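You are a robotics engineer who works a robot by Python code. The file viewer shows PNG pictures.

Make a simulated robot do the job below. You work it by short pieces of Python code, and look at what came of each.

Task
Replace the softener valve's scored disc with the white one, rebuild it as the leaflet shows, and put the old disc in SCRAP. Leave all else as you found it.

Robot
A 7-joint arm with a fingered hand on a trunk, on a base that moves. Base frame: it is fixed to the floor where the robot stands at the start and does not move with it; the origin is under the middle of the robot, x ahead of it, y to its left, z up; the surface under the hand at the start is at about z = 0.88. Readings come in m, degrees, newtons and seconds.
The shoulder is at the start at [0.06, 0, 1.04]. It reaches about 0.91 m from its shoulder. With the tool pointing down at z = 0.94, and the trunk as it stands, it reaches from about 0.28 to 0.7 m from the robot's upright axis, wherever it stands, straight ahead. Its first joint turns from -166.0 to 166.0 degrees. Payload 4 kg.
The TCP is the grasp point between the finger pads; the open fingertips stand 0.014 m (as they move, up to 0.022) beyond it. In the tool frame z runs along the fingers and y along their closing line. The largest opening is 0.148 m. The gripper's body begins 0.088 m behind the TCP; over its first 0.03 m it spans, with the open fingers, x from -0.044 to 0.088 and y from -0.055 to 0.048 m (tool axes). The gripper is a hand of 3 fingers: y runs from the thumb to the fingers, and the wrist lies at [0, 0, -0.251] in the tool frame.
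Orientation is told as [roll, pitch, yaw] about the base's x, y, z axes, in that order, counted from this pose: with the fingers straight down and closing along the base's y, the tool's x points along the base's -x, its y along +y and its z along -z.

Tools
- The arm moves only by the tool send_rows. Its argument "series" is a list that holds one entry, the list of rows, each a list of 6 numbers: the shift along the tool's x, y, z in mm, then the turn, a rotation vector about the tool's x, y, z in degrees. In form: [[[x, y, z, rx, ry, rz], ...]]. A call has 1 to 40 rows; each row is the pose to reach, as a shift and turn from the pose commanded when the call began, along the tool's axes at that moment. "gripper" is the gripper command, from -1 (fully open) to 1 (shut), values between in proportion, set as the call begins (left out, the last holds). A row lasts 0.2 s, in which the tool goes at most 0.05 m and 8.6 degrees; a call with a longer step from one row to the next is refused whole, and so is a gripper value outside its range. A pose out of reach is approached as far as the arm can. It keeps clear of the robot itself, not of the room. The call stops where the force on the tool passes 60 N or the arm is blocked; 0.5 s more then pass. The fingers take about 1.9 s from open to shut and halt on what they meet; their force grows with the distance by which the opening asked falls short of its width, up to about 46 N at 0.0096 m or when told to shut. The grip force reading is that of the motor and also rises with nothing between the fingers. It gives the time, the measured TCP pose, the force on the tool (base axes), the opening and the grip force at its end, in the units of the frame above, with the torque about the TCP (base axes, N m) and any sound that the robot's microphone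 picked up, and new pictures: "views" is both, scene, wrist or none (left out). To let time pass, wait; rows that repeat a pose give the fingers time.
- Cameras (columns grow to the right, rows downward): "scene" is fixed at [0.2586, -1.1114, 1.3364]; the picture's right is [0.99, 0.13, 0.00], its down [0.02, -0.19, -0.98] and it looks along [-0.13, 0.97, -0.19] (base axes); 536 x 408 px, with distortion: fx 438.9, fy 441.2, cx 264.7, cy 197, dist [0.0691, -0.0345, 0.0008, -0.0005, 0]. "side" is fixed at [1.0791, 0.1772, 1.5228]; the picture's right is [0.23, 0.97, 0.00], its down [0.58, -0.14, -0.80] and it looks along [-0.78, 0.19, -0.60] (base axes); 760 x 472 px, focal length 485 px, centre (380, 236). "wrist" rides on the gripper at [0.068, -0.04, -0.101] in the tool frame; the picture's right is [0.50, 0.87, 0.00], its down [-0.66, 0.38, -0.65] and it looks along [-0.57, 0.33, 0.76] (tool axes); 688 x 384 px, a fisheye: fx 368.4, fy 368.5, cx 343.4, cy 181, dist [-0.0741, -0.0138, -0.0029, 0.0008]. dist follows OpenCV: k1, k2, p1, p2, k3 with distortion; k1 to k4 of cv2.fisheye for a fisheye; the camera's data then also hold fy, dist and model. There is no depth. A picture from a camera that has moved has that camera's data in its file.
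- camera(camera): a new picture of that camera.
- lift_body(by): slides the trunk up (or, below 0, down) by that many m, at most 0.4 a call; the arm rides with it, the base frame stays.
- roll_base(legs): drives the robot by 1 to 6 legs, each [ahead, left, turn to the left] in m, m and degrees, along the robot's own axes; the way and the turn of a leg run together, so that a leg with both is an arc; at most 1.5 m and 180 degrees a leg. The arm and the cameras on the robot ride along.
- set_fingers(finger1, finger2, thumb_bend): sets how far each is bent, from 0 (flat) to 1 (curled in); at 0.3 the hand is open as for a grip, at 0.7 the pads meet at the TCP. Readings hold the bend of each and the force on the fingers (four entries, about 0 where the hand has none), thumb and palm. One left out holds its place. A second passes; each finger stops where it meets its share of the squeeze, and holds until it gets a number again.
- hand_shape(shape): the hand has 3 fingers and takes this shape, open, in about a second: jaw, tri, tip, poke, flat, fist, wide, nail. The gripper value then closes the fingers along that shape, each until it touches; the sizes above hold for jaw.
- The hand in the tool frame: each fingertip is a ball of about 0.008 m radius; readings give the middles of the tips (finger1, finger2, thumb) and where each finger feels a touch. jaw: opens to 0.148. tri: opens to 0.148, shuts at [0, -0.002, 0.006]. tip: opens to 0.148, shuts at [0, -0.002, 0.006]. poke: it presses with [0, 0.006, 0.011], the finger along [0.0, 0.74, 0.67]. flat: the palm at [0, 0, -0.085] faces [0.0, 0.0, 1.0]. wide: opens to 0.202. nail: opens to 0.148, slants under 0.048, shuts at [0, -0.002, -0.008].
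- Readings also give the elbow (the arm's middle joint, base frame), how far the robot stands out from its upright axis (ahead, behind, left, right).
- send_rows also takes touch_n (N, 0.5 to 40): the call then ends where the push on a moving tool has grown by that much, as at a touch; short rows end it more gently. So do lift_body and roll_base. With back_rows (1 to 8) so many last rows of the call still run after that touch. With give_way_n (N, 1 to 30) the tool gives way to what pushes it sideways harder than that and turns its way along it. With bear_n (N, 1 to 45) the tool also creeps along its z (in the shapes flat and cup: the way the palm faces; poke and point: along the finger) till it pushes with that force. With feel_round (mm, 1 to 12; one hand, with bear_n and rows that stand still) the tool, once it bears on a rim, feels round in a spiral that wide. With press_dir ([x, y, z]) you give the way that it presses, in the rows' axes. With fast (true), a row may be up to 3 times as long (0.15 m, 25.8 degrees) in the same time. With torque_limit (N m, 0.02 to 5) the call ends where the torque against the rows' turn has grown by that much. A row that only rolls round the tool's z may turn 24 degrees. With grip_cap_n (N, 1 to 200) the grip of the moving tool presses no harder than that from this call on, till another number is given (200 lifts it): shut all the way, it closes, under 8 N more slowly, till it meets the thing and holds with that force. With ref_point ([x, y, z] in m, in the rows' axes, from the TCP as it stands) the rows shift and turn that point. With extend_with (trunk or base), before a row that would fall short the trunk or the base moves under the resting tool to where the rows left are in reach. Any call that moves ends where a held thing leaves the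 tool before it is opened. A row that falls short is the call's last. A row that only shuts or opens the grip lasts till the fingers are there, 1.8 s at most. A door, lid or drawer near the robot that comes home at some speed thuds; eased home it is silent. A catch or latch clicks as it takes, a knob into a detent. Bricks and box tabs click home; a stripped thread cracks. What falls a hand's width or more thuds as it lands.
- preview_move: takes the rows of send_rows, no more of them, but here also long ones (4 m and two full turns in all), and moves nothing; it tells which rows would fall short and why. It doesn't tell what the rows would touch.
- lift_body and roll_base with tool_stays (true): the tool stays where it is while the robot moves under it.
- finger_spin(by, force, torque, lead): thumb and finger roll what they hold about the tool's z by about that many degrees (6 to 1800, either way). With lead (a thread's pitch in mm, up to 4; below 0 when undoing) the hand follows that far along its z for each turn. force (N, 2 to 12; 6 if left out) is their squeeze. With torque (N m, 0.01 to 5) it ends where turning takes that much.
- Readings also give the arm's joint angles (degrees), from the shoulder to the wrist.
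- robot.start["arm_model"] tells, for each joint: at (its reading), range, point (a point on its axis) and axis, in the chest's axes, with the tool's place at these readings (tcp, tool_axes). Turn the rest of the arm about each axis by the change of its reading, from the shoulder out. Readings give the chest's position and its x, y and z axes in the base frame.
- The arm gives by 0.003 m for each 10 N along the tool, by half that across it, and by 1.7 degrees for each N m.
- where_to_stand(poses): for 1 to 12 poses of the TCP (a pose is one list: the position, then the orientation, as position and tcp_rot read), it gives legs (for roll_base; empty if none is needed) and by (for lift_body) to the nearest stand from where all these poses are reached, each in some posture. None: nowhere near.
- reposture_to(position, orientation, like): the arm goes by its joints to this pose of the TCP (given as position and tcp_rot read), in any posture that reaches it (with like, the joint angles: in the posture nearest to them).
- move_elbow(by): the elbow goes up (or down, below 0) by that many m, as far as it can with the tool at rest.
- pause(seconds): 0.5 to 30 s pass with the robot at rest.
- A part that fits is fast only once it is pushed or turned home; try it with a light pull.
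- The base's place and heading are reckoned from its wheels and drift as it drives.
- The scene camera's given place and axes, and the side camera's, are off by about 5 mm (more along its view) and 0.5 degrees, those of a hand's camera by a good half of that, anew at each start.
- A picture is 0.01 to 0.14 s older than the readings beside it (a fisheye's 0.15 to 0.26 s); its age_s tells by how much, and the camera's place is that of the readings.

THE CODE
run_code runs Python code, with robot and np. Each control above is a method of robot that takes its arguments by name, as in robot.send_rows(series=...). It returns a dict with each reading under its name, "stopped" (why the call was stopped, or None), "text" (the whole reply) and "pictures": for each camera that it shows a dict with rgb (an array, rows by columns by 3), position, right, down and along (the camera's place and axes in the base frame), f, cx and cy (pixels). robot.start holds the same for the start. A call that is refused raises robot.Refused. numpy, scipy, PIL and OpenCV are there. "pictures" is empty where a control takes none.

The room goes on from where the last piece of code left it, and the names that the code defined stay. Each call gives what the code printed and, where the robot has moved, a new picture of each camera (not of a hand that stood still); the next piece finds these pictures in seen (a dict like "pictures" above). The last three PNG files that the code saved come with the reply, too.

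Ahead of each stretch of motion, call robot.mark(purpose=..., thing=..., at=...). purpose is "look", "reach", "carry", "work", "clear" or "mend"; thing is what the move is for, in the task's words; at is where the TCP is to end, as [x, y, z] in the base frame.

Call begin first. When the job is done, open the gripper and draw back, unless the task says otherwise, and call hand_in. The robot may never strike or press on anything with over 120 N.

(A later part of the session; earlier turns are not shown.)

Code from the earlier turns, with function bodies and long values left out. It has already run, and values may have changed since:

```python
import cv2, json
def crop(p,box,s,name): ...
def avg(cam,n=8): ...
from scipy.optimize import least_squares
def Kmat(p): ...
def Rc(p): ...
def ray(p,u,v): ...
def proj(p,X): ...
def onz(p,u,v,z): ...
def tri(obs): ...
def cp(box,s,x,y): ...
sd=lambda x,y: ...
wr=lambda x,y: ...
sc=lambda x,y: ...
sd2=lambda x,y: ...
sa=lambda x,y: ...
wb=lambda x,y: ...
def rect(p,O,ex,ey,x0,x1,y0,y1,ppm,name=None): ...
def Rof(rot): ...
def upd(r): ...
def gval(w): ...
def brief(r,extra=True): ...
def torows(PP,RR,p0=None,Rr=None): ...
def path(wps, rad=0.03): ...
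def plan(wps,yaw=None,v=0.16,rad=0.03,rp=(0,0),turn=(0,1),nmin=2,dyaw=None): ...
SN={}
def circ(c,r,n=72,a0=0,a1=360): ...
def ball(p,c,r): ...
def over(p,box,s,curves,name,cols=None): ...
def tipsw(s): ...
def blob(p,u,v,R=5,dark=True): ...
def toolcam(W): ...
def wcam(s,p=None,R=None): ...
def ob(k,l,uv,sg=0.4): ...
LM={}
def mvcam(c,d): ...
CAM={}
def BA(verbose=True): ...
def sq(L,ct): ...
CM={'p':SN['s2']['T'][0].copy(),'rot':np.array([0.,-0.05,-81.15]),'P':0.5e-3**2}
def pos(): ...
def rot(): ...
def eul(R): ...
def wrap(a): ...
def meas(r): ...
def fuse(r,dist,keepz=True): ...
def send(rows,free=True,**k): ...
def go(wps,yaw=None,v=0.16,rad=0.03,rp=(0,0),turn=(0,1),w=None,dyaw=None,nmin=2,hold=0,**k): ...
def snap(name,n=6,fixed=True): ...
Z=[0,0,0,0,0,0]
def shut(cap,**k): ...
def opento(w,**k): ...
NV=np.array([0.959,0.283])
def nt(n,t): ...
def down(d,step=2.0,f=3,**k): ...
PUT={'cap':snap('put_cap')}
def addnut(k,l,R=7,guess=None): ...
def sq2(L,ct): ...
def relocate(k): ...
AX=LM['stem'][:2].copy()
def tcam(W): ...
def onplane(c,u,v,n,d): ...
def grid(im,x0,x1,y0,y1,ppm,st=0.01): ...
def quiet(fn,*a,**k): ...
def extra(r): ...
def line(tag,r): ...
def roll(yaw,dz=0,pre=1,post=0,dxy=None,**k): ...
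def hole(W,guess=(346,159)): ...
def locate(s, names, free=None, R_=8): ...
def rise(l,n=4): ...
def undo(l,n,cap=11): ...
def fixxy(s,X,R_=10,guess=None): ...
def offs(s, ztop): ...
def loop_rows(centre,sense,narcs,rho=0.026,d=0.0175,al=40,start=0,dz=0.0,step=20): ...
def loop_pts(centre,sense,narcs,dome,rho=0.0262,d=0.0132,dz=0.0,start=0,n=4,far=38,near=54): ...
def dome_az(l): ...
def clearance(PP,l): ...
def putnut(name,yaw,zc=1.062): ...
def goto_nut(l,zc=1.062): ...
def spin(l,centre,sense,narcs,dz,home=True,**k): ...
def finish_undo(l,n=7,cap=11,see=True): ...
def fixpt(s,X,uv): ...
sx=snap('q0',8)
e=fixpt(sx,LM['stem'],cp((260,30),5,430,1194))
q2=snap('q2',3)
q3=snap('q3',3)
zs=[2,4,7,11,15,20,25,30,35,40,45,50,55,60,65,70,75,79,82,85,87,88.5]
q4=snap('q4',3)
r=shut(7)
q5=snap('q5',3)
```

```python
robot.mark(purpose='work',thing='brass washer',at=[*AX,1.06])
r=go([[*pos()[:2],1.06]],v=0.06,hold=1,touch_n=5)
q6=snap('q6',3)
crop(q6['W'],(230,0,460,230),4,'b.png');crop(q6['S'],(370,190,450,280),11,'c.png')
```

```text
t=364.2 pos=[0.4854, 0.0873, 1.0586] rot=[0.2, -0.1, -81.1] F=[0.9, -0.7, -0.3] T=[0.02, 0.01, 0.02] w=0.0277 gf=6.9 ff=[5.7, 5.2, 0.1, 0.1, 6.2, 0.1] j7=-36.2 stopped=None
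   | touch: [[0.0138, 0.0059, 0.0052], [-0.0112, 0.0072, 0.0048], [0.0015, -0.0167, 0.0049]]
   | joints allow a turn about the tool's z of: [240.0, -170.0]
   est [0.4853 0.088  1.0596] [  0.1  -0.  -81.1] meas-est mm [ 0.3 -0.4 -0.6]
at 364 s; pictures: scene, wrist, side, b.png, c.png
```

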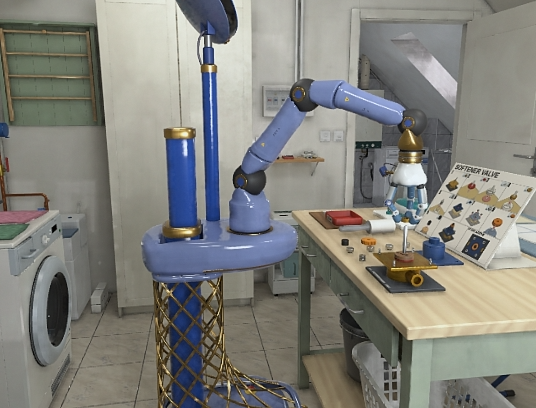

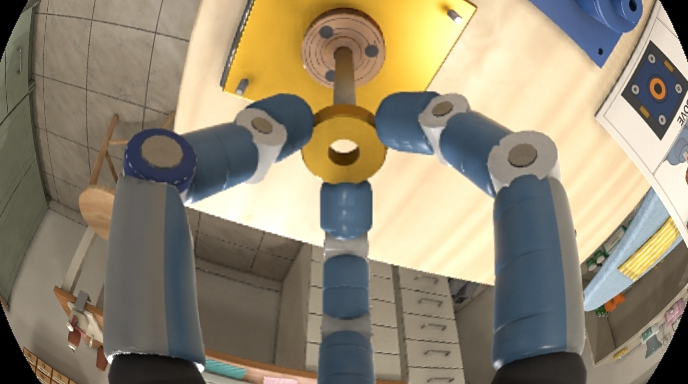

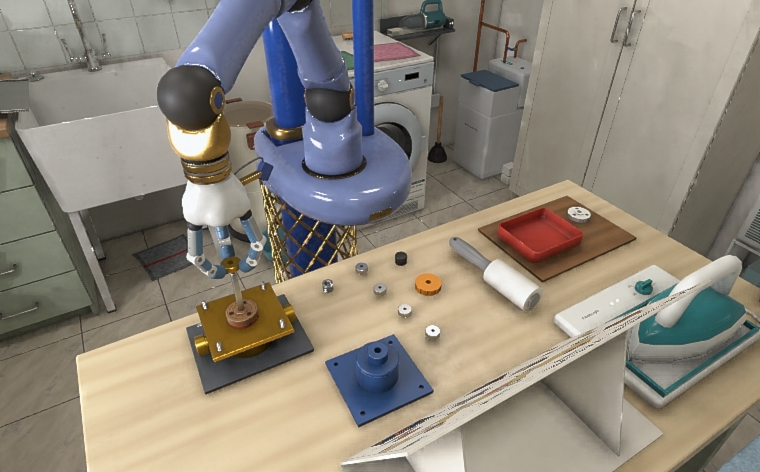

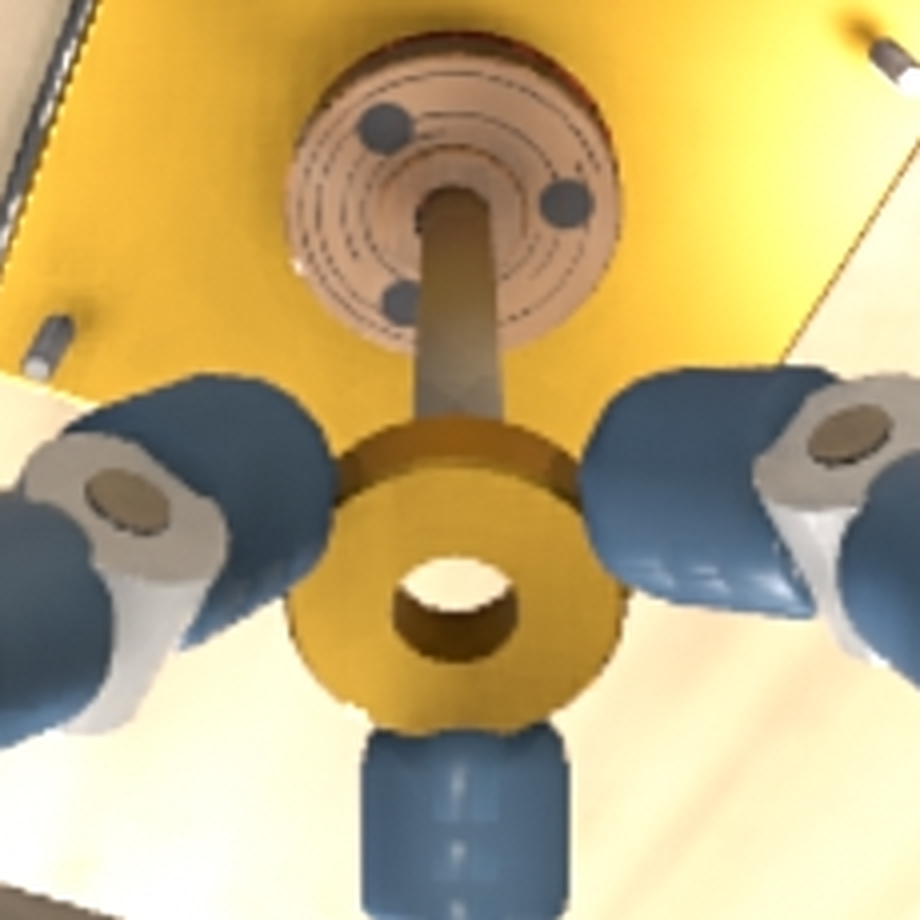

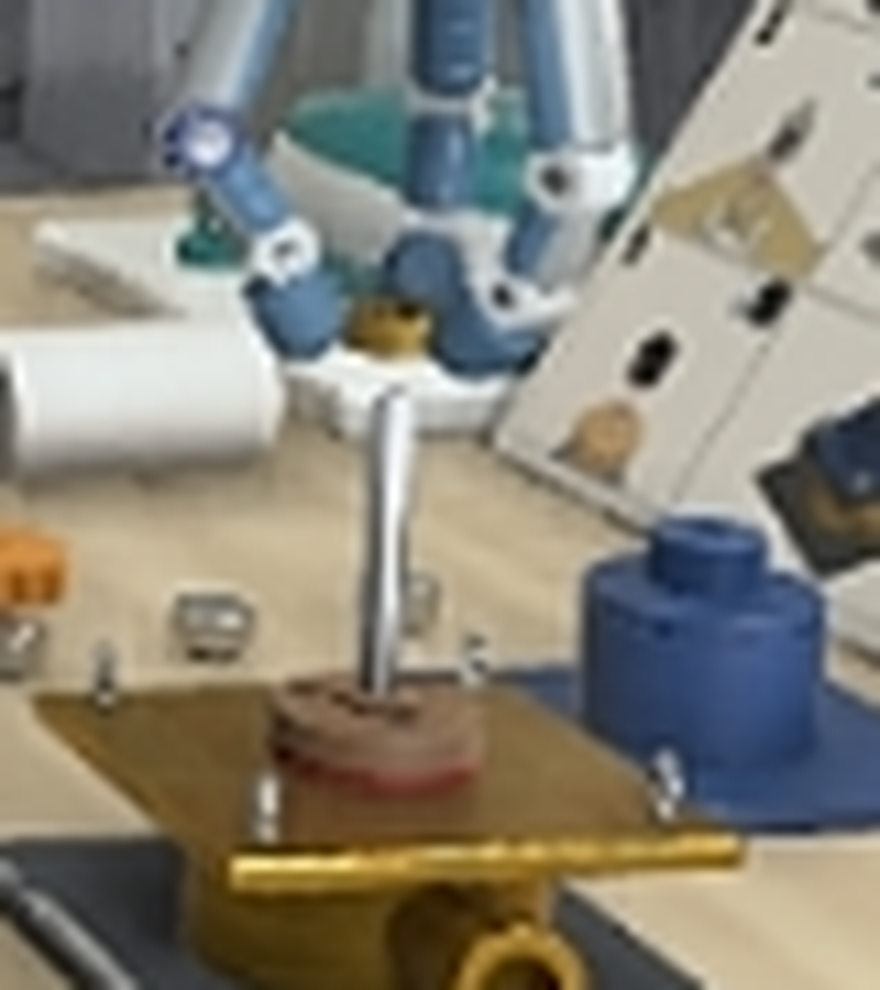

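```python
def intool(s,uv,zt): return onplane(tcam(s['W']),*uv,np.array([0,0,1.]),zt)
def fitcirc(c,X0,r,band=0.0015,sign=None,angs=None,fitr=True,plane=None):
    # refine a horizontal circle (camera c in base or tool frame) by radial edge search
    g=cv2.GaussianBlur(c['rgb'].astype(np.float32),(0,0),0.7); X0=np.array(X0,float)
    angs=np.arange(0,360,6) if angs is None else angs
    for it in range(2):
        P_=[]
        for a in np.radians(angs):
            rr=np.linspace(r-band,r+band,41); pts=X0+np.outer(rr,[np.cos(a),np.sin(a),0]); uv=proj(c,pts).astype(np.float32)
            v=cv2.remap(g,uv[None,:,0],uv[None,:,1],cv2.INTER_CUBIC)[0]; d=np.gradient(v,axis=0)
            m=np.linalg.norm(d,axis=1) if sign is None else sign*d.sum(1)
            j=m.argmax()
            if 2<j<38: P_.append(pts[j])
        P_=np.array(P_)
        o=least_squares(lambda x:np.r_[(np.hypot(P_[:,0]-x[0],P_[:,1]-x[1])-x[2])/0.00015,(x[2]-r)/(0.001 if fitr else 1e-5)],[X0[0],X0[1],r],loss='cauchy',x_scale=0.001)
        X0[:2]=o.x[:2]; r=o.x[2] if fitr else r
    return X0,r,len(P_)
sp=PUT['spring']; c=wcam(sp)
X=onz(c,*cp((230,30),4,467,532),0.899); X,rr,n=fitcirc(c,X,0.0066); print(X,rr,n); POS={'spring':X[:2].copy()}
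X2,r2,n=fitcirc(c,X,0.0105); print(X2,r2,n)
ct=tcam(q6['W']); Y=intool(q6,cp((230,0),4,455,608),0.0045); Y,ry,n=fitcirc(ct,Y,0.0055); print(Y,ry,n)
Y2,ry2,n=fitcirc(ct,Y,0.0147); print(Y2,ry2,n)
off=(Rof(rot())@Y)[:2]; s=POS['spring']-off; print(s)
robot.mark(purpose='carry',thing='brass washer',at=[*s,0.912])
q=pos()[:2]
r=go([[*(q*0.35+s*0.65),1.058],[*s,0.99],[*s,0.9195]],v=0.18,rad=[0.04,0.04],hold=1)
q7=snap('q7',3); crop(q7['W'],(230,30,460,260),4,'a.png'); crop(q7['S'],(340,230,390,275),16,'b.png')
```

```text
[0.3881568  0.24012594 0.899     ] 0.006512274523881753 50
[0.38837731 0.24030429 0.899     ] 0.01047070288525296 58
[-0.00039722 -0.00081827  0.0045    ] 0.005749181700612705 59
[-0.00050804 -0.00070733  0.0045    ] 0.014975992636960683 59
[0.38889859 0.24064679]
t=366.9 pos=[0.3876, 0.2392, 0.9203] rot=[-0.3, -0.1, -81.1] F=[0.3, -0.5, -1.0] T=[0.03, 0.03, 0.01] w=0.0277 gf=7.1 ff=[5.4, 5.4, 0.1, 0.0, 6.4, 0.0] j7=-20.5 stopped=None
   | touch: [[0.0139, 0.0061, 0.0052], [-0.0126, 0.0049, 0.0053], [0.0011, -0.0158, 0.0046]]
   | joints allow a turn about the tool's z of: [250.0, -210.0]
   est [0.3883 0.2399 0.9202] [ -0.1  -0.  -81.1] meas-est mm [-0.4 -0.6  0.5]
at 367 s; pictures: scene, wrist, side, a.png, b.png
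```

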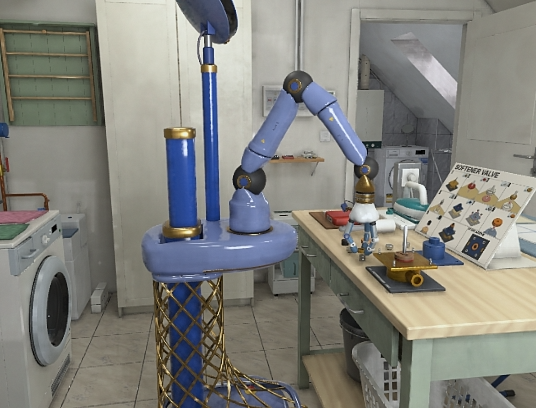

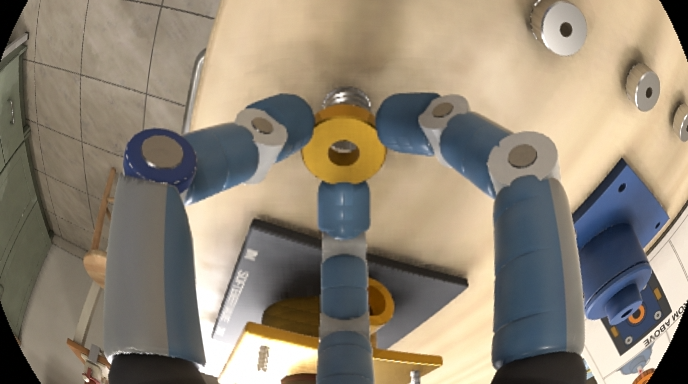

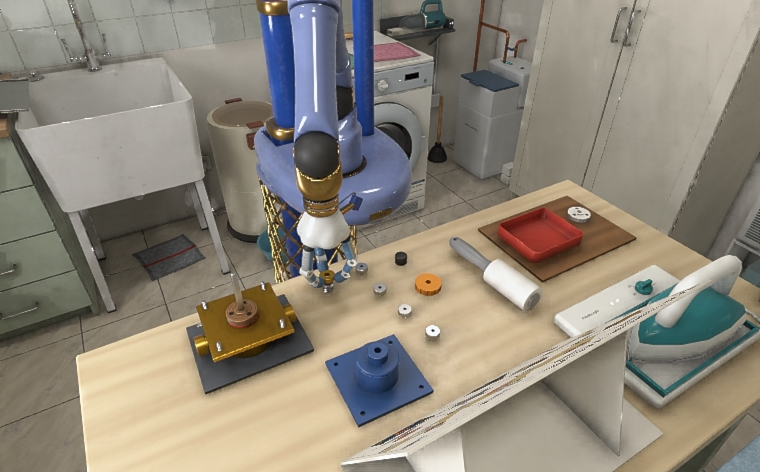

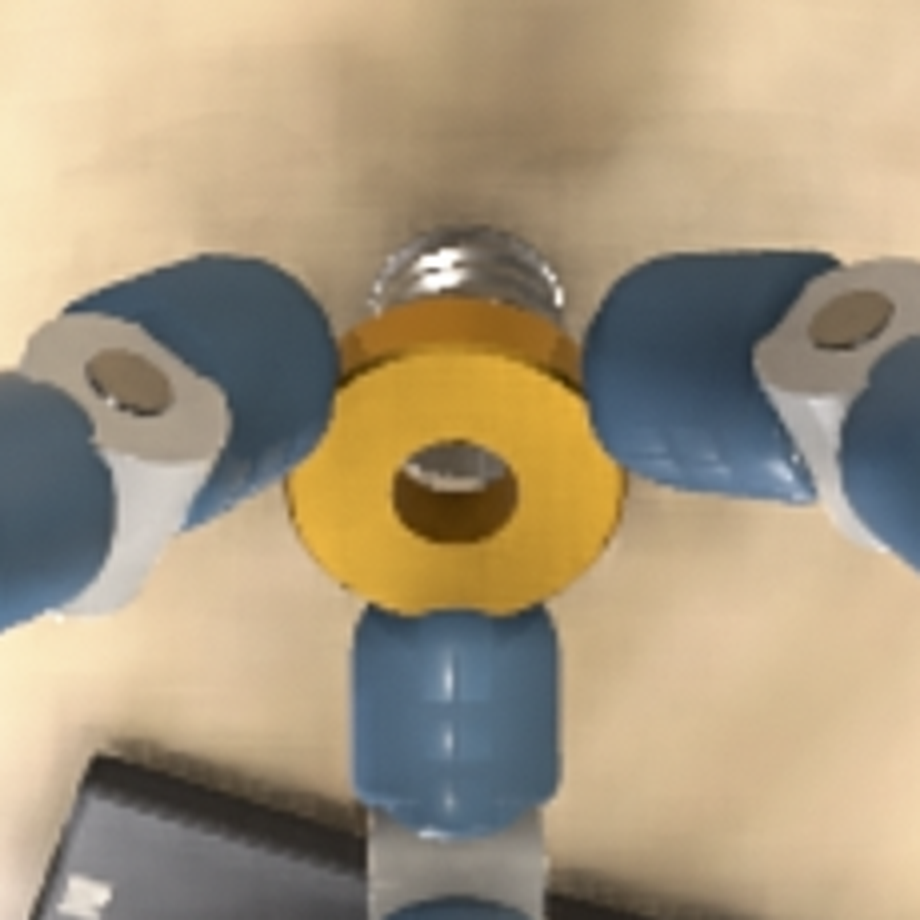

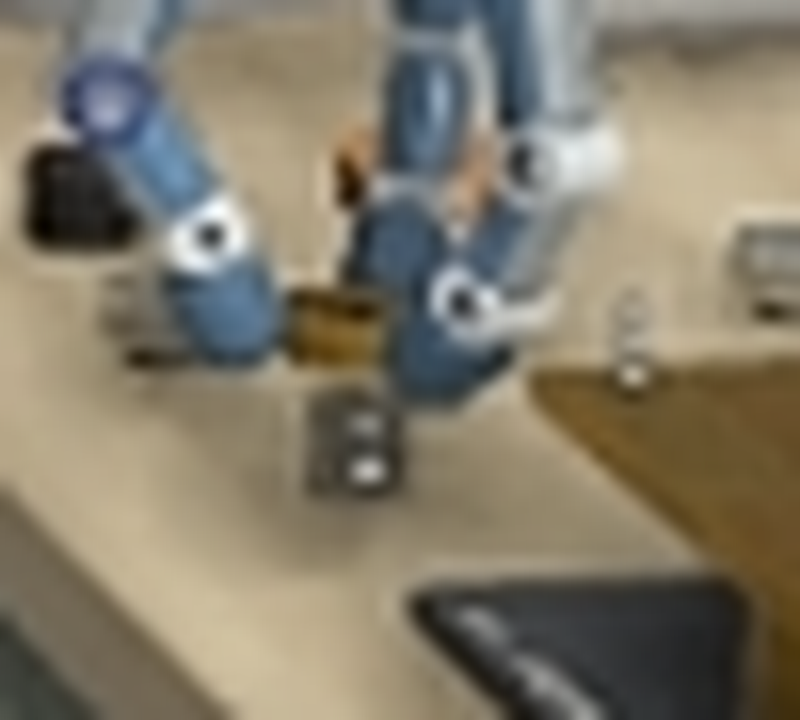

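```python
def lower(xy,zend,step=0.0012,f=2.0,nfix=2,**k):
    p0=pos(); n=int(np.ceil((p0[2]-zend)/step)); PP=[[*(p0[:2]+(np.array(xy)-p0[:2])*min(1,(i+1)/nfix)),p0[2]-(p0[2]-zend)*(i+1)/n] for i in range(n)]
    Pk=CM['P']; r=send(torows(PP,[Rof(rot())]*n),touch_n=f,**k)
    if r['stopped']: CM['p'][:2]=xy; CM['P']=Pk
    return r
r=lower(s,0.907)
assert r['stopped']
robot.mark(purpose='clear',thing='brass washer',at=pos().round(4).tolist())
r=opento(0.046)
PUT['washer']=snap('put_washer'); crop(PUT['washer']['W'],(230,30,460,260),4,'a.png'); crop(PUT['washer']['S'],(340,230,390,275),16,'b.png')
```

```text
t=369.6 pos=[0.3885, 0.2398, 0.9085] rot=[-0.2, -0.1, -81.1] F=[-0.2, 0.7, 0.2] T=[0.02, -0.04, 0.01] w=0.0268 gf=7.4 ff=[6.0, 5.2, 0.0, 0.1, 6.9, 0.0] j7=-20.3 stopped=stopped in row 11: the force on the tool changed by as much as was asked; the commanded pose now lies on the row's line, as far along as the tool got
   | touch: [[0.0141, 0.0052, 0.0053], [-0.012, 0.0059, 0.0063], [0.001, -0.0159, 0.0052]]
   | joints allow a turn about the tool's z of: [250.0, -210.0]
   | stopped in row 11: the force on the tool changed by as much as was asked; the commanded pose now lies on the row's line, as far along as the tool got
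   est [0.3893 0.2403 0.9093] [ -0.1  -0.  -81.1] meas-est mm [0. 0. 0.]
t=370.9 pos=[0.3885, 0.2398, 0.9082] rot=[-0.3, -0.1, -81.1] F=[0.1, -0.1, 0.6] T=[0.0, 0.01, -0.03] w=0.0468 gf=0.0 ff=[0.1, 0.1, 0.1, 0.1, 0.0, 0.1] j7=-20.3 stopped=None
   | mean force: [-0.03, -0.05, 0.59]
   | joints allow a turn about the tool's z of: [250.0, -210.0]
   est [0.3889 0.2406 0.9093] [ -0.1  -0.  -81.1] meas-est mm [ 0.3 -0.3 -0.3]
at 371 s; pictures: scene, wrist, side, a.png, b.png
```

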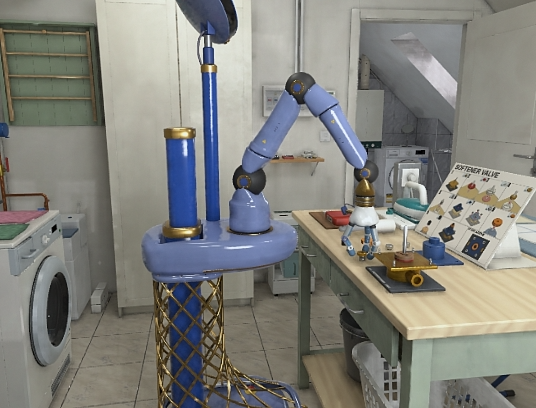

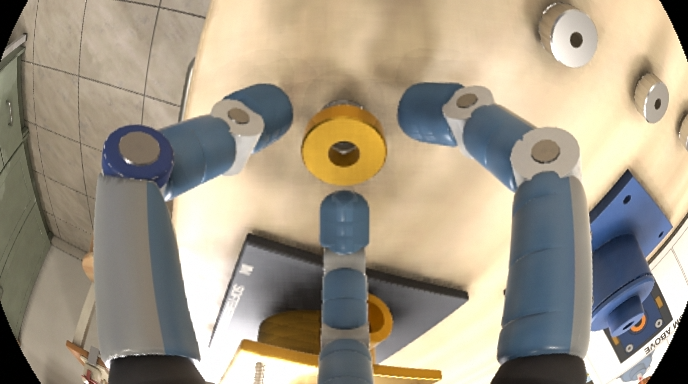

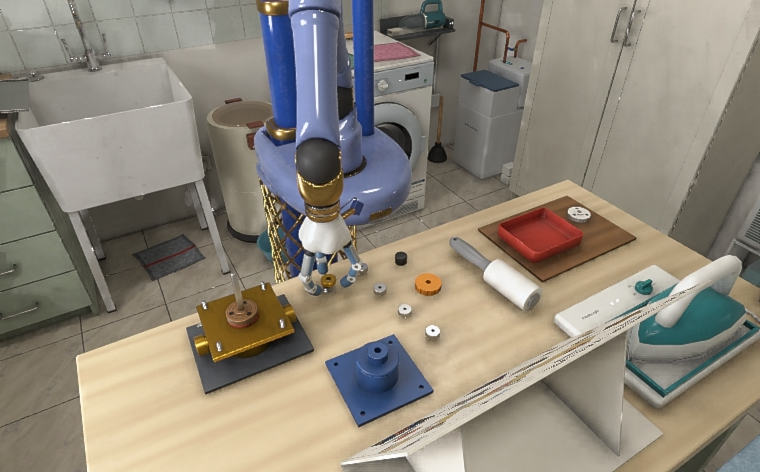

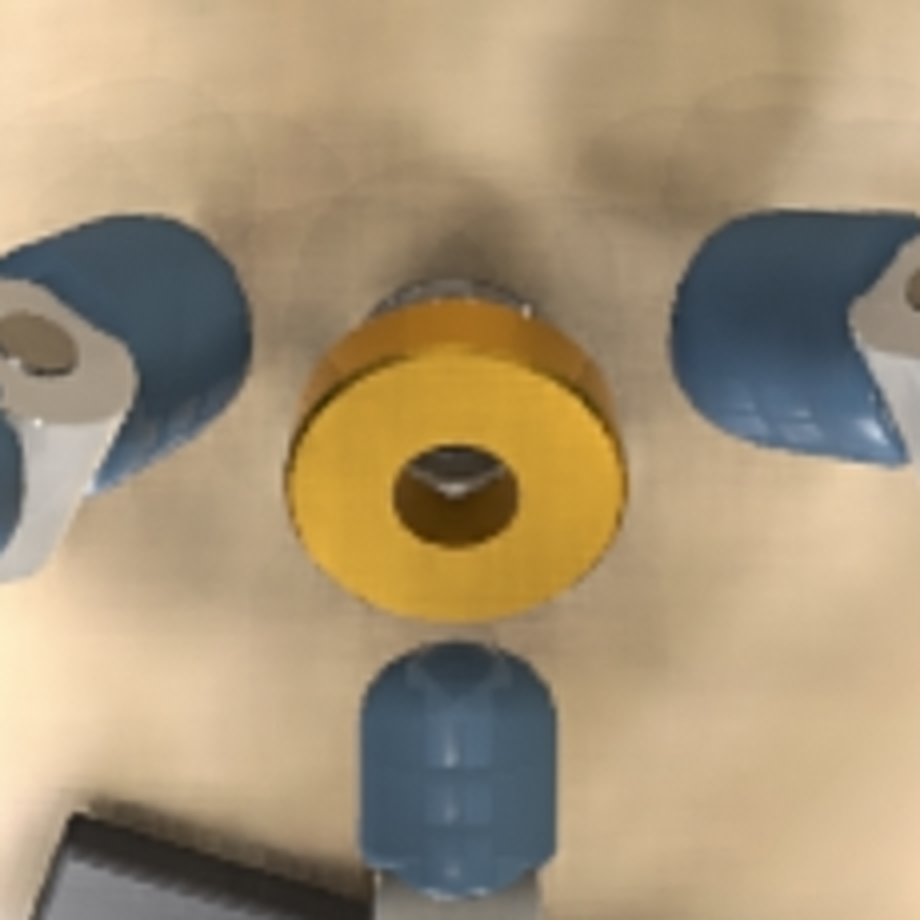

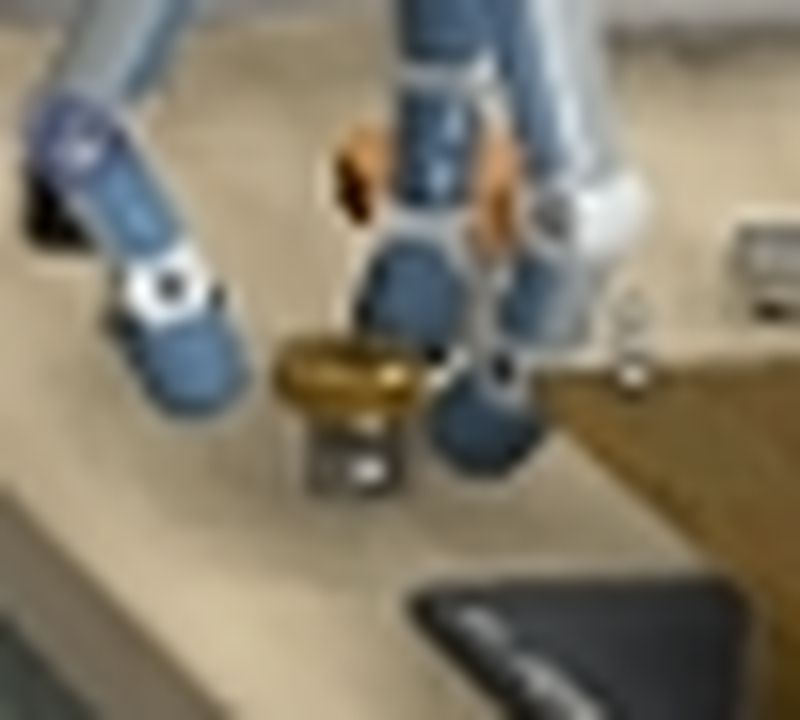

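```python
s=pos()[:2]
robot.mark(purpose='reach',thing='scored disc',at=[*AX,0.9597])
r=go([[*s,1.0],[*(AX*0.35+s*0.65),1.064],[*AX,1.066],[*AX,0.975]],yaw=-81,v=0.18,rad=[0.04,0.04,0.02],hold=1,w=0.066)
sx=snap('d0',6); c=wcam(sx)
X,rr,n=fitcirc(c,[*AX,0.9562],0.025,angs=np.r_[np.arange(90,170,4),np.arange(270,350,4),np.arange(0,50,4),np.arange(215,260,4)],fitr=False); print(X,rr,n,X[:2]-AX)
cur=[[LM['stem']],circ([*AX,0.946],0.025),circ([*AX,0.956],0.025),circ([*AX,0.959],0.0105)]
over(c,(260,30,430,340),4,cur,'a.png');
```

```text
t=374.1 pos=[0.484, 0.0887, 0.9741] rot=[-0.3, -0.1, -81.1] F=[0.1, 0.4, 0.1] T=[-0.01, -0.02, 0.01] w=0.0662 gf=0.1 ff=[0.0, 0.0, 0.0, 0.0, 0.0, 0.0] j7=-36.9 stopped=None
   | joints allow a turn about the tool's z of: [240.0, -170.0]
   est [0.4851 0.0884 0.9747] [ -0.1  -0.  -81. ] meas-est mm [-0.1  0.  -0.2]
[0.48464789 0.08704012 0.9562    ] 0.025 64 [-0.00059084 -0.00131525]
at 374 s; pictures: scene, wrist, side, a.png
```

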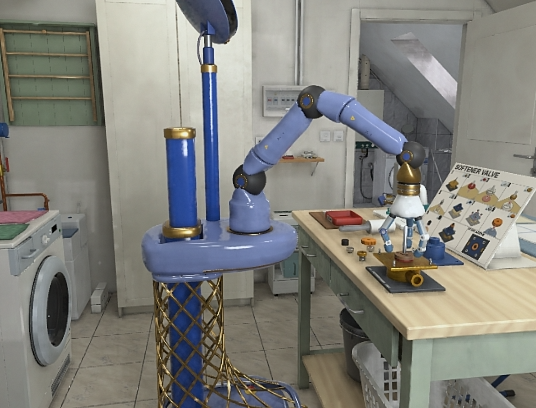

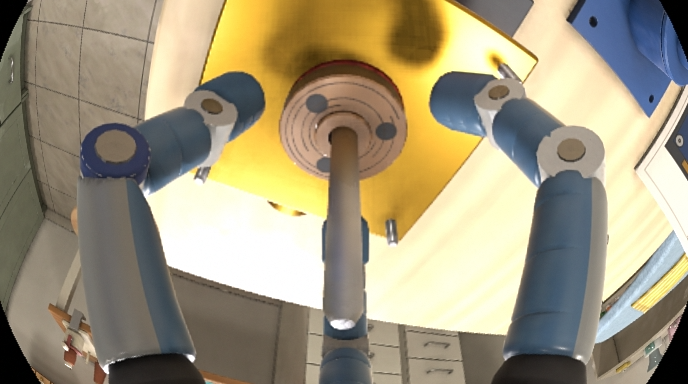

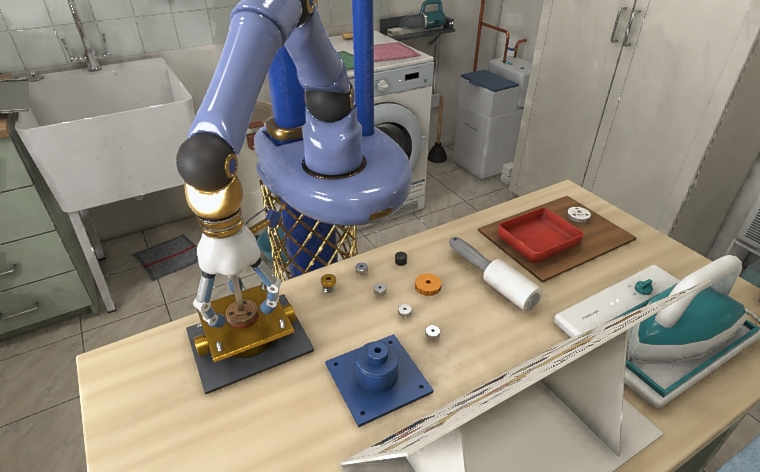

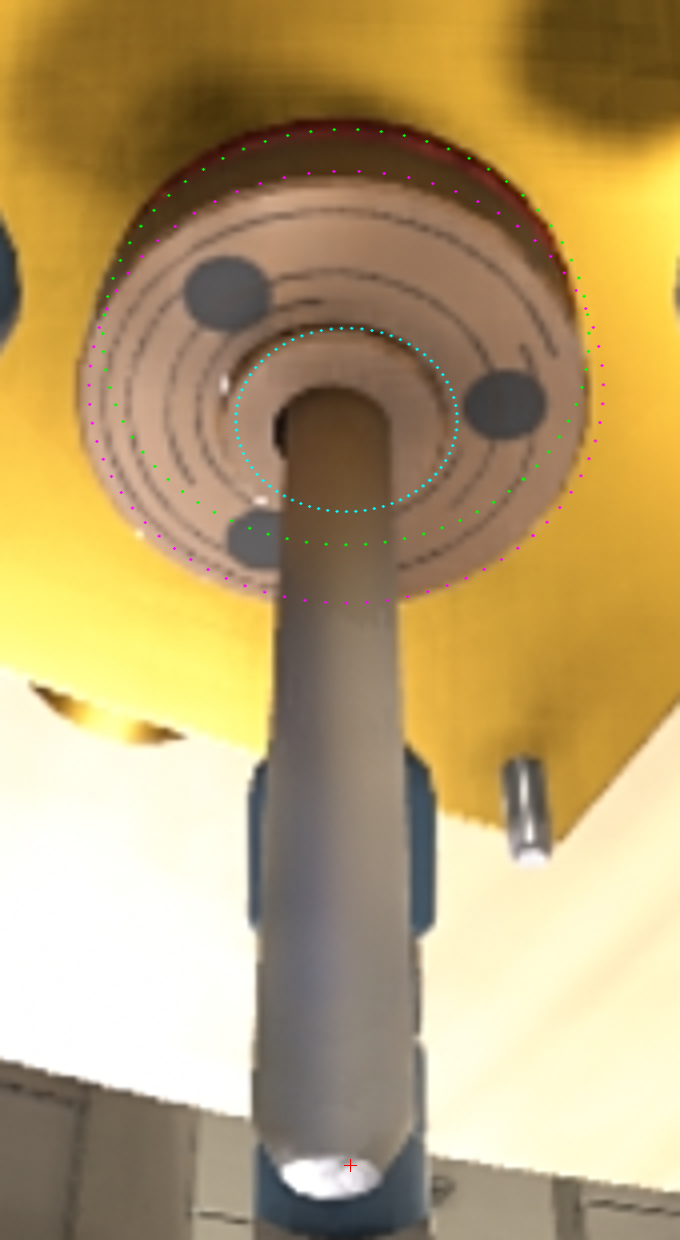

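```python
for uv in [(505,405),(227,293)]:
    P_=onz(c,*cp((260,30),4,*uv),0.9562); v=P_[:2]-X[:2]; print(np.degrees(np.arctan2(v[1],v[0])),np.linalg.norm(v))
e=fixpt(sx,LM['stem'],cp((260,30),4,330,1172))
CM['p']=CM['p']+0.8*e; CM['P']=0.0004**2
r=go([[*AX,0.9597]],v=0.03,hold=1,touch_n=4)
r=shut(10)
d1=snap('d1',3)
robot.mark(purpose='work',thing='scored disc',at=[*AX,1.062])
r=go([[*AX,1.062]],v=0.06,touch_n=5)
d2=snap('d2',3)
crop(d1['W'],(230,30,460,260),4,'a.png');crop(d2['W'],(230,0,460,230),4,'b.png');crop(d2['S'],(370,190,450,280),11,'c.png')
```

```text
42.818870263540106 0.01665519738513369
165.19837652539582 0.016528237501554743
xy correction mm [0.38 1.42]
t=375.3 pos=[0.4852, 0.089, 0.9594] rot=[-0.3, -0.1, -81.1] F=[0.0, -0.4, 0.1] T=[0.02, -0.03, 0.01] w=0.0662 gf=0.1 ff=[0.0, 0.0, 0.0, 0.1, 0.1, 0.0] j7=-36.9 stopped=None
   | joints allow a turn about the tool's z of: [240.0, -170.0]
   est [0.4853 0.0885 0.9597] [ -0.1  -0.  -81.1] meas-est mm [ 0.4  0.4 -0. ]
t=377.0 pos=[0.4851, 0.0889, 0.9591] rot=[-0.3, -0.1, -81.1] F=[0.6, -0.1, -0.5] T=[0.0, -0.01, 0.02] w=0.0463 gf=10.0 ff=[8.6, 8.3, 0.0, 0.0, 8.2, 0.1] j7=-36.9 stopped=None
   | mean force: [0.02, -0.26, 0.08]
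   | touch: [[0.0216, 0.0108, 0.0046], [-0.0203, 0.012, 0.0049], [0.0014, -0.0253, 0.0053]]
   | joints allow a turn about the tool's z of: [240.0, -170.0]
   est [0.4853 0.0885 0.9597] [ -0.1  -0.  -81.1] meas-est mm [ 0.2  0.3 -0.3]
t=381.8 pos=[0.4844, 0.0881, 1.0615] rot=[-0.3, -0.1, -81.1] F=[-0.3, 0.8, -0.9] T=[0.0, 0.03, 0.01] w=0.0459 gf=9.6 ff=[7.8, 7.2, 0.0, 0.1, 9.0, 0.0] j7=-36.7 stopped=None
   | touch: [[0.0223, 0.0109, 0.0043], [-0.0206, 0.0117, 0.0056], [0.0009, -0.0242, 0.005]]
   | joints allow a turn about the tool's z of: [240.0, -170.0]
   est [0.4852 0.0882 1.0619] [ -0.1  -0.  -81.1] meas-est mm [-0.1 -0.3 -0.1]
at 382 s; pictures: scene, wrist, side, a.png, b.png, c.png
```

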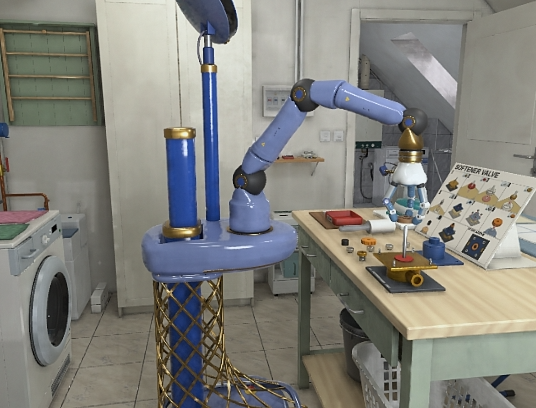

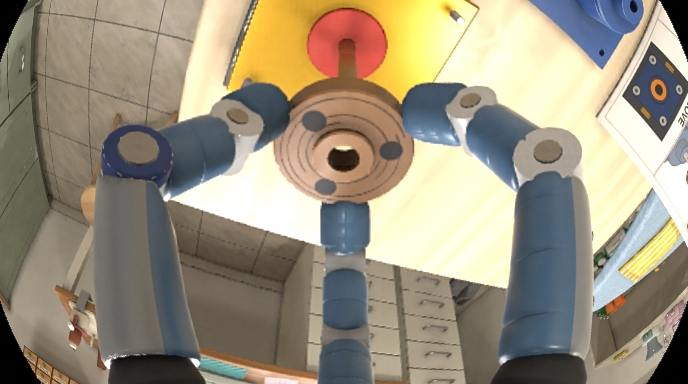

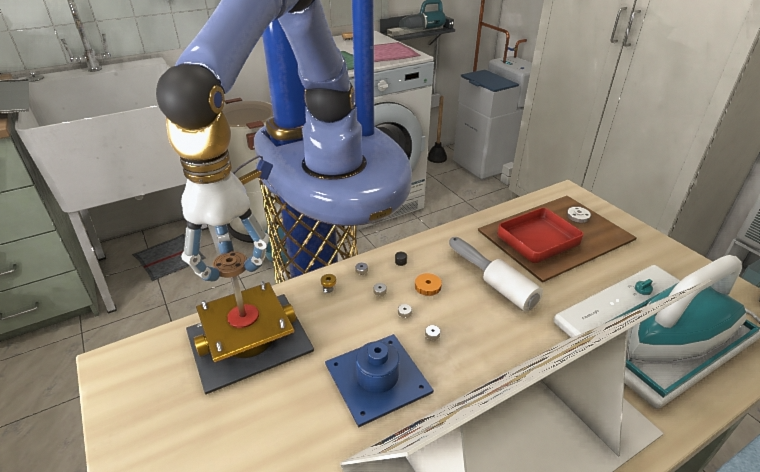

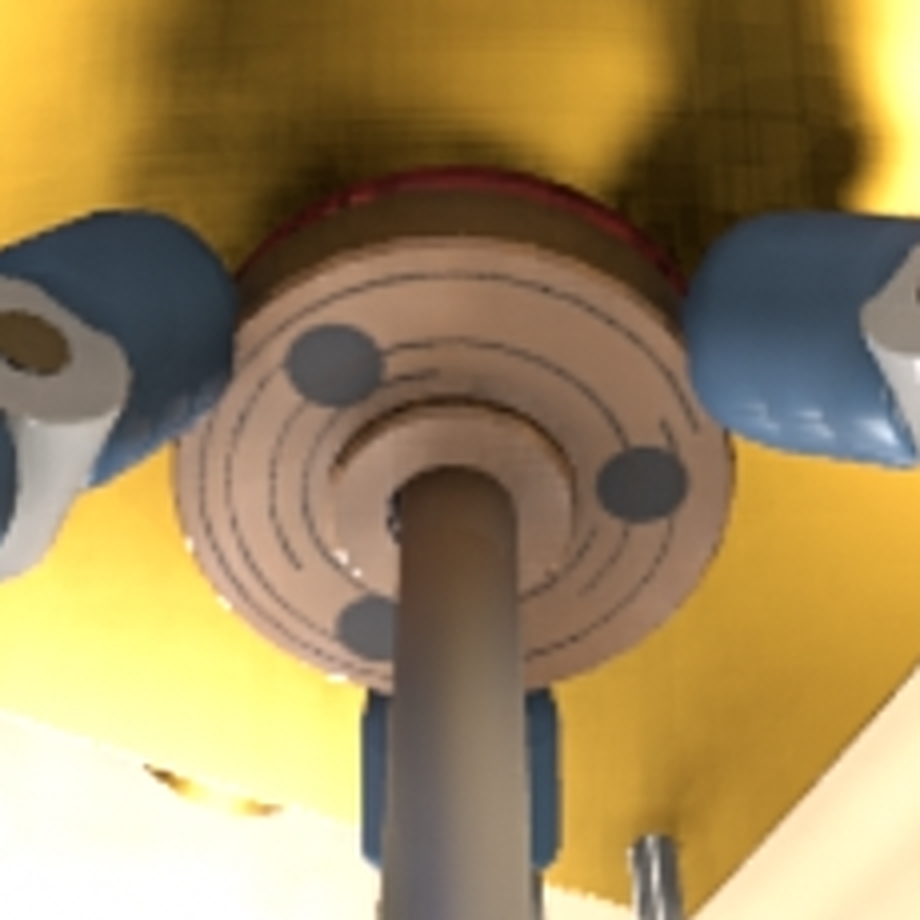

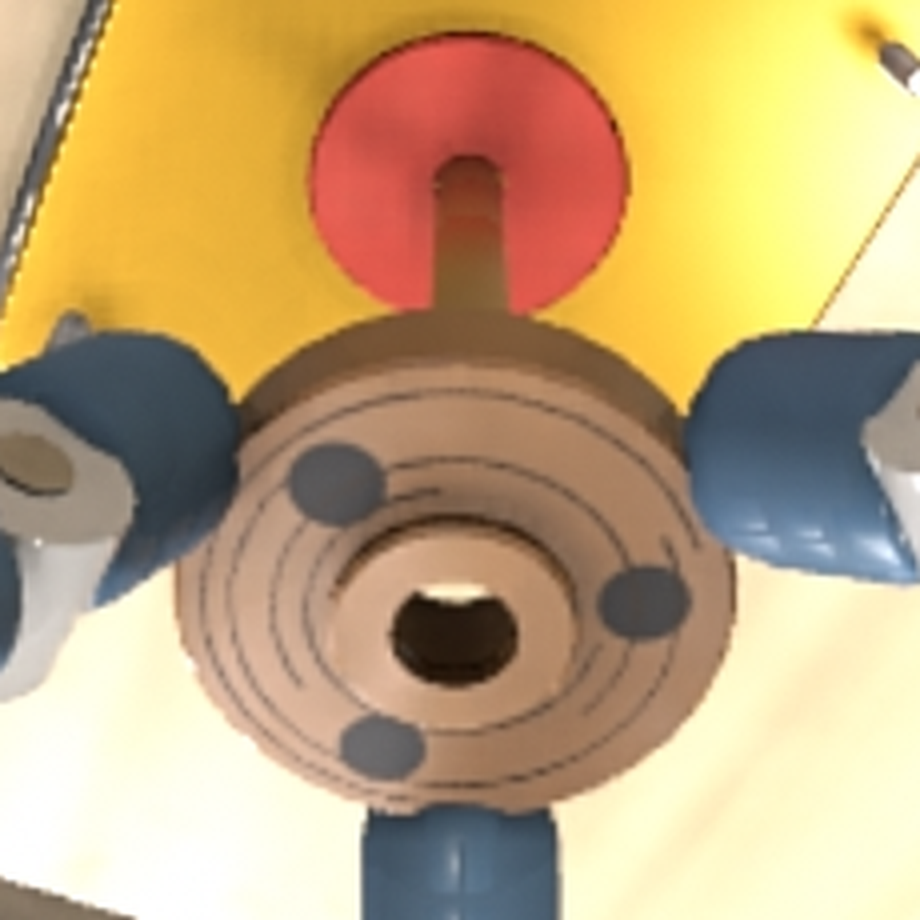

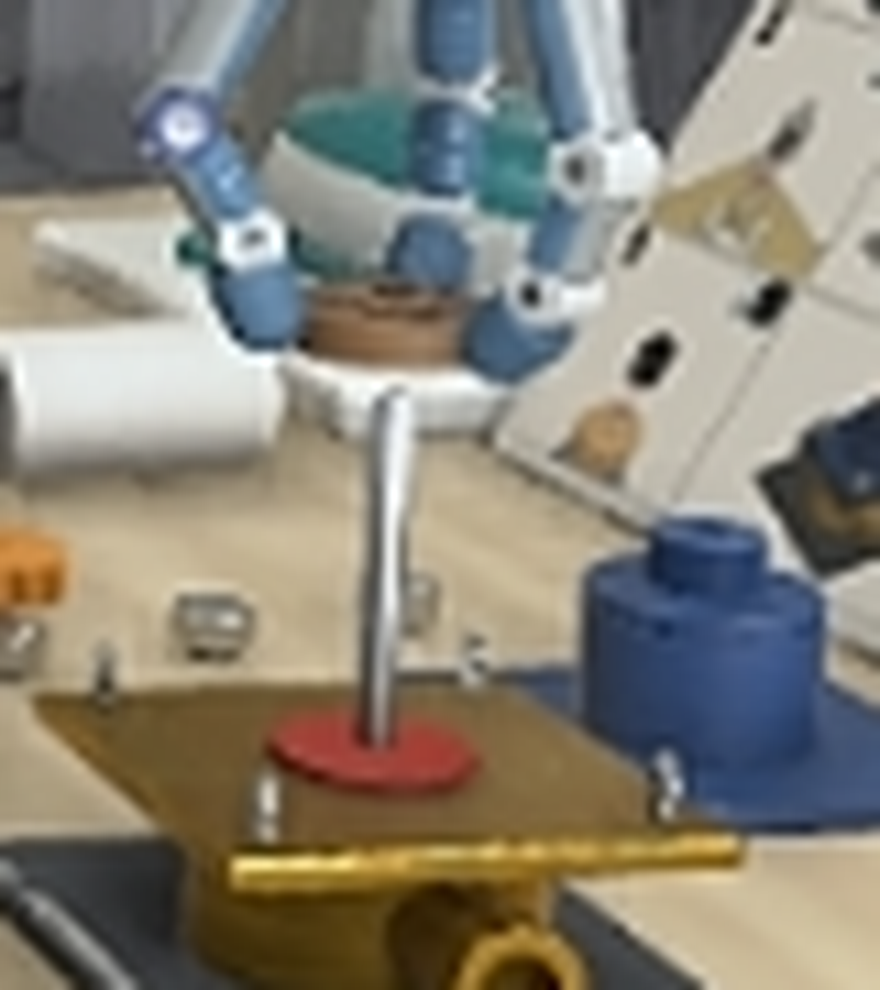

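```python
Dn,_=avg('side',8); Sn,_=avg('scene',8)
Dc=dict(CAM['D']);Dc['rgb']=Dn['rgb']; Sc=dict(CAM['S']);Sc['rgb']=Sn['rgb']
sd2=lambda x,y:(Dc,*cp((440,180),6,x,y)); sc2=lambda x,y:(Sc,*cp((300,190),8,x,y))
for a,b in [((230,295),(212,308)),((762,95),(73,178)),((358,265),(275,222)),((626,166),(208,172)),((860,322),(408,166)),((565,436),(497,220))]:
    print(tri([sd2(*a),sc2(*b)]))
print('white',onz(Dc,*cp((562,200),20,345,255),0.895))
crop(Sn,(315,200,375,235),20,'a.png')
crop(SN['z8']['W'],(560,280,660,370),10,'b.png')
```

```text
(array([0.2795, 0.5961, 0.8862]), [[0.0, 0.1], [-0.0, -0.1]])
(array([0.2027, 0.8628, 0.8884]), [[0.1, -0.3], [0.1, 0.1]])
(array([0.3116, 0.6277, 0.9205]), [[0.2, -1.3], [0.4, 0.6]])
(array([0.2779, 0.7528, 0.919 ]), [[0.1, -0.2], [0.1, 0.1]])
(array([0.3854, 0.7842, 0.918 ]), [[0.1, -0.4], [0.1, 0.2]])
(array([0.4215, 0.6508, 0.9209]), [[0.1, -0.6], [0.2, 0.2]])
white [0.28540582 0.84319063 0.895     ]
at 382 s; pictures: a.png, b.png
```

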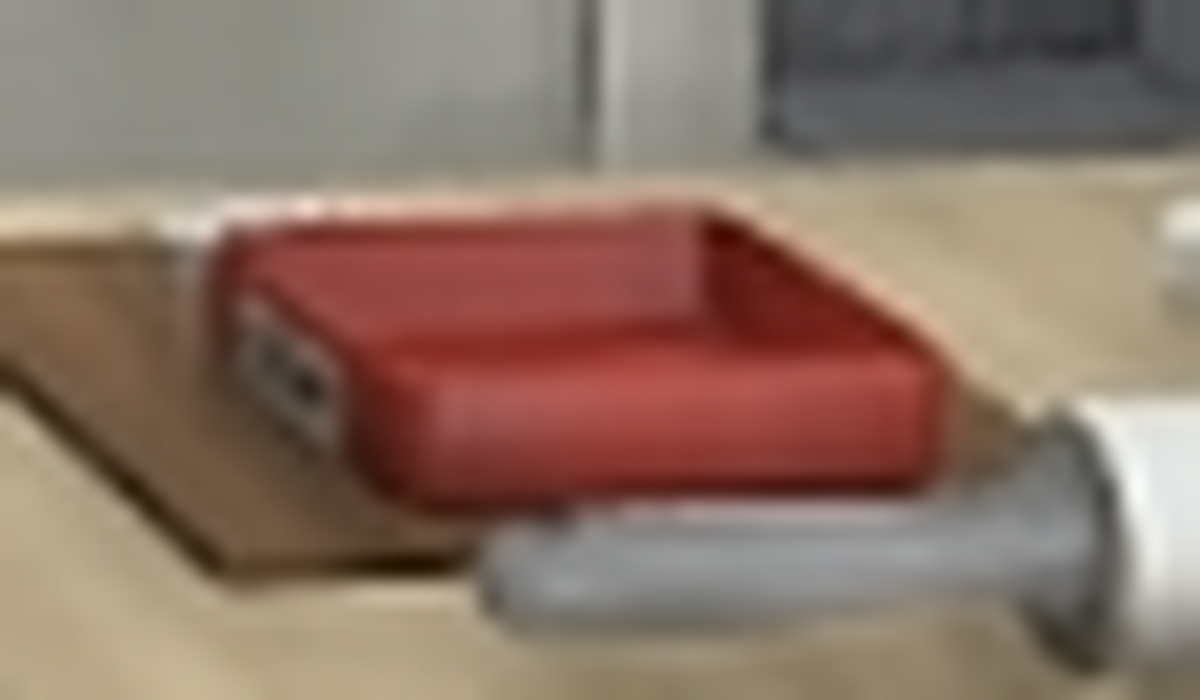

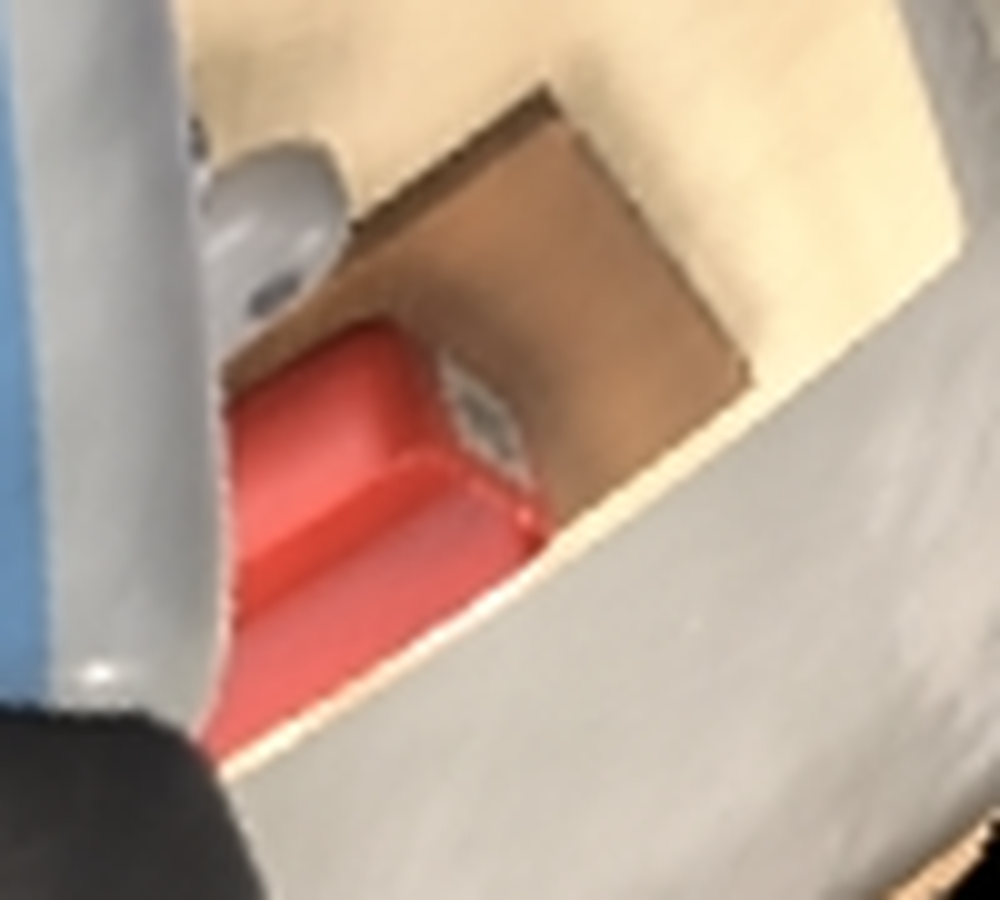

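```python
TC=np.mean([[0.3116,0.6277],[0.2779,0.7528],[0.3854,0.7842],[0.4215,0.6508]],0)
s=TC-0.0135*NV; q=pos()[:2]; print(TC,s,pos(),rot())
robot.mark(purpose='carry',thing='scored disc',at=[*s,0.905])
r=go([[*(q*0.5+s*0.5),1.055],[*s,1.02],[*s,0.945]],yaw=-14,v=0.22,rad=[0.1,0.05],turn=(0.08,0.8),hold=2)
t0=snap('t0',6); c=wcam(t0)
TR=[[0.3116,0.6277,0.9195],[0.2779,0.7528,0.9195],[0.3854,0.7842,0.9195],[0.4215,0.6508,0.9195]]
over(c,(0,0,688,384),2,[[x] for x in TR],'a.png')
crop(np.ascontiguousarray(t0['W']['rgb'][::-1,::-1]),(200,290,490,384),4.5,'b.png')
```

```text
[0.3491   0.703875] [0.3361535 0.7000545] [0.48519045 0.0882035  1.06192566] [-9.00075572e-02 -2.99773109e-02 -8.10658005e+01]
t=386.5 pos=[0.3335, 0.7001, 0.946] rot=[0.1, -0.1, -14.0] F=[-0.3, 0.5, -1.1] T=[0.02, -0.01, -0.03] w=0.0459 gf=10.3 ff=[8.8, 7.3, 0.1, 0.1, 8.7, 0.0] j7=-13.7 stopped=None
   | mean force: [-0.09, -0.16, -0.98]
   | touch: [[0.0212, 0.0117, 0.0054], [-0.0206, 0.012, 0.0064], [0.0007, -0.0249, 0.0057]]
   | joints allow a turn about the tool's z of: [240.0, -190.0]
   est [0.334  0.6996 0.9459] [  0.  -0. -14.] meas-est mm [-0.3 -0.1  0.1]
at 387 s; pictures: scene, wrist, side, a.png, b.png
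```

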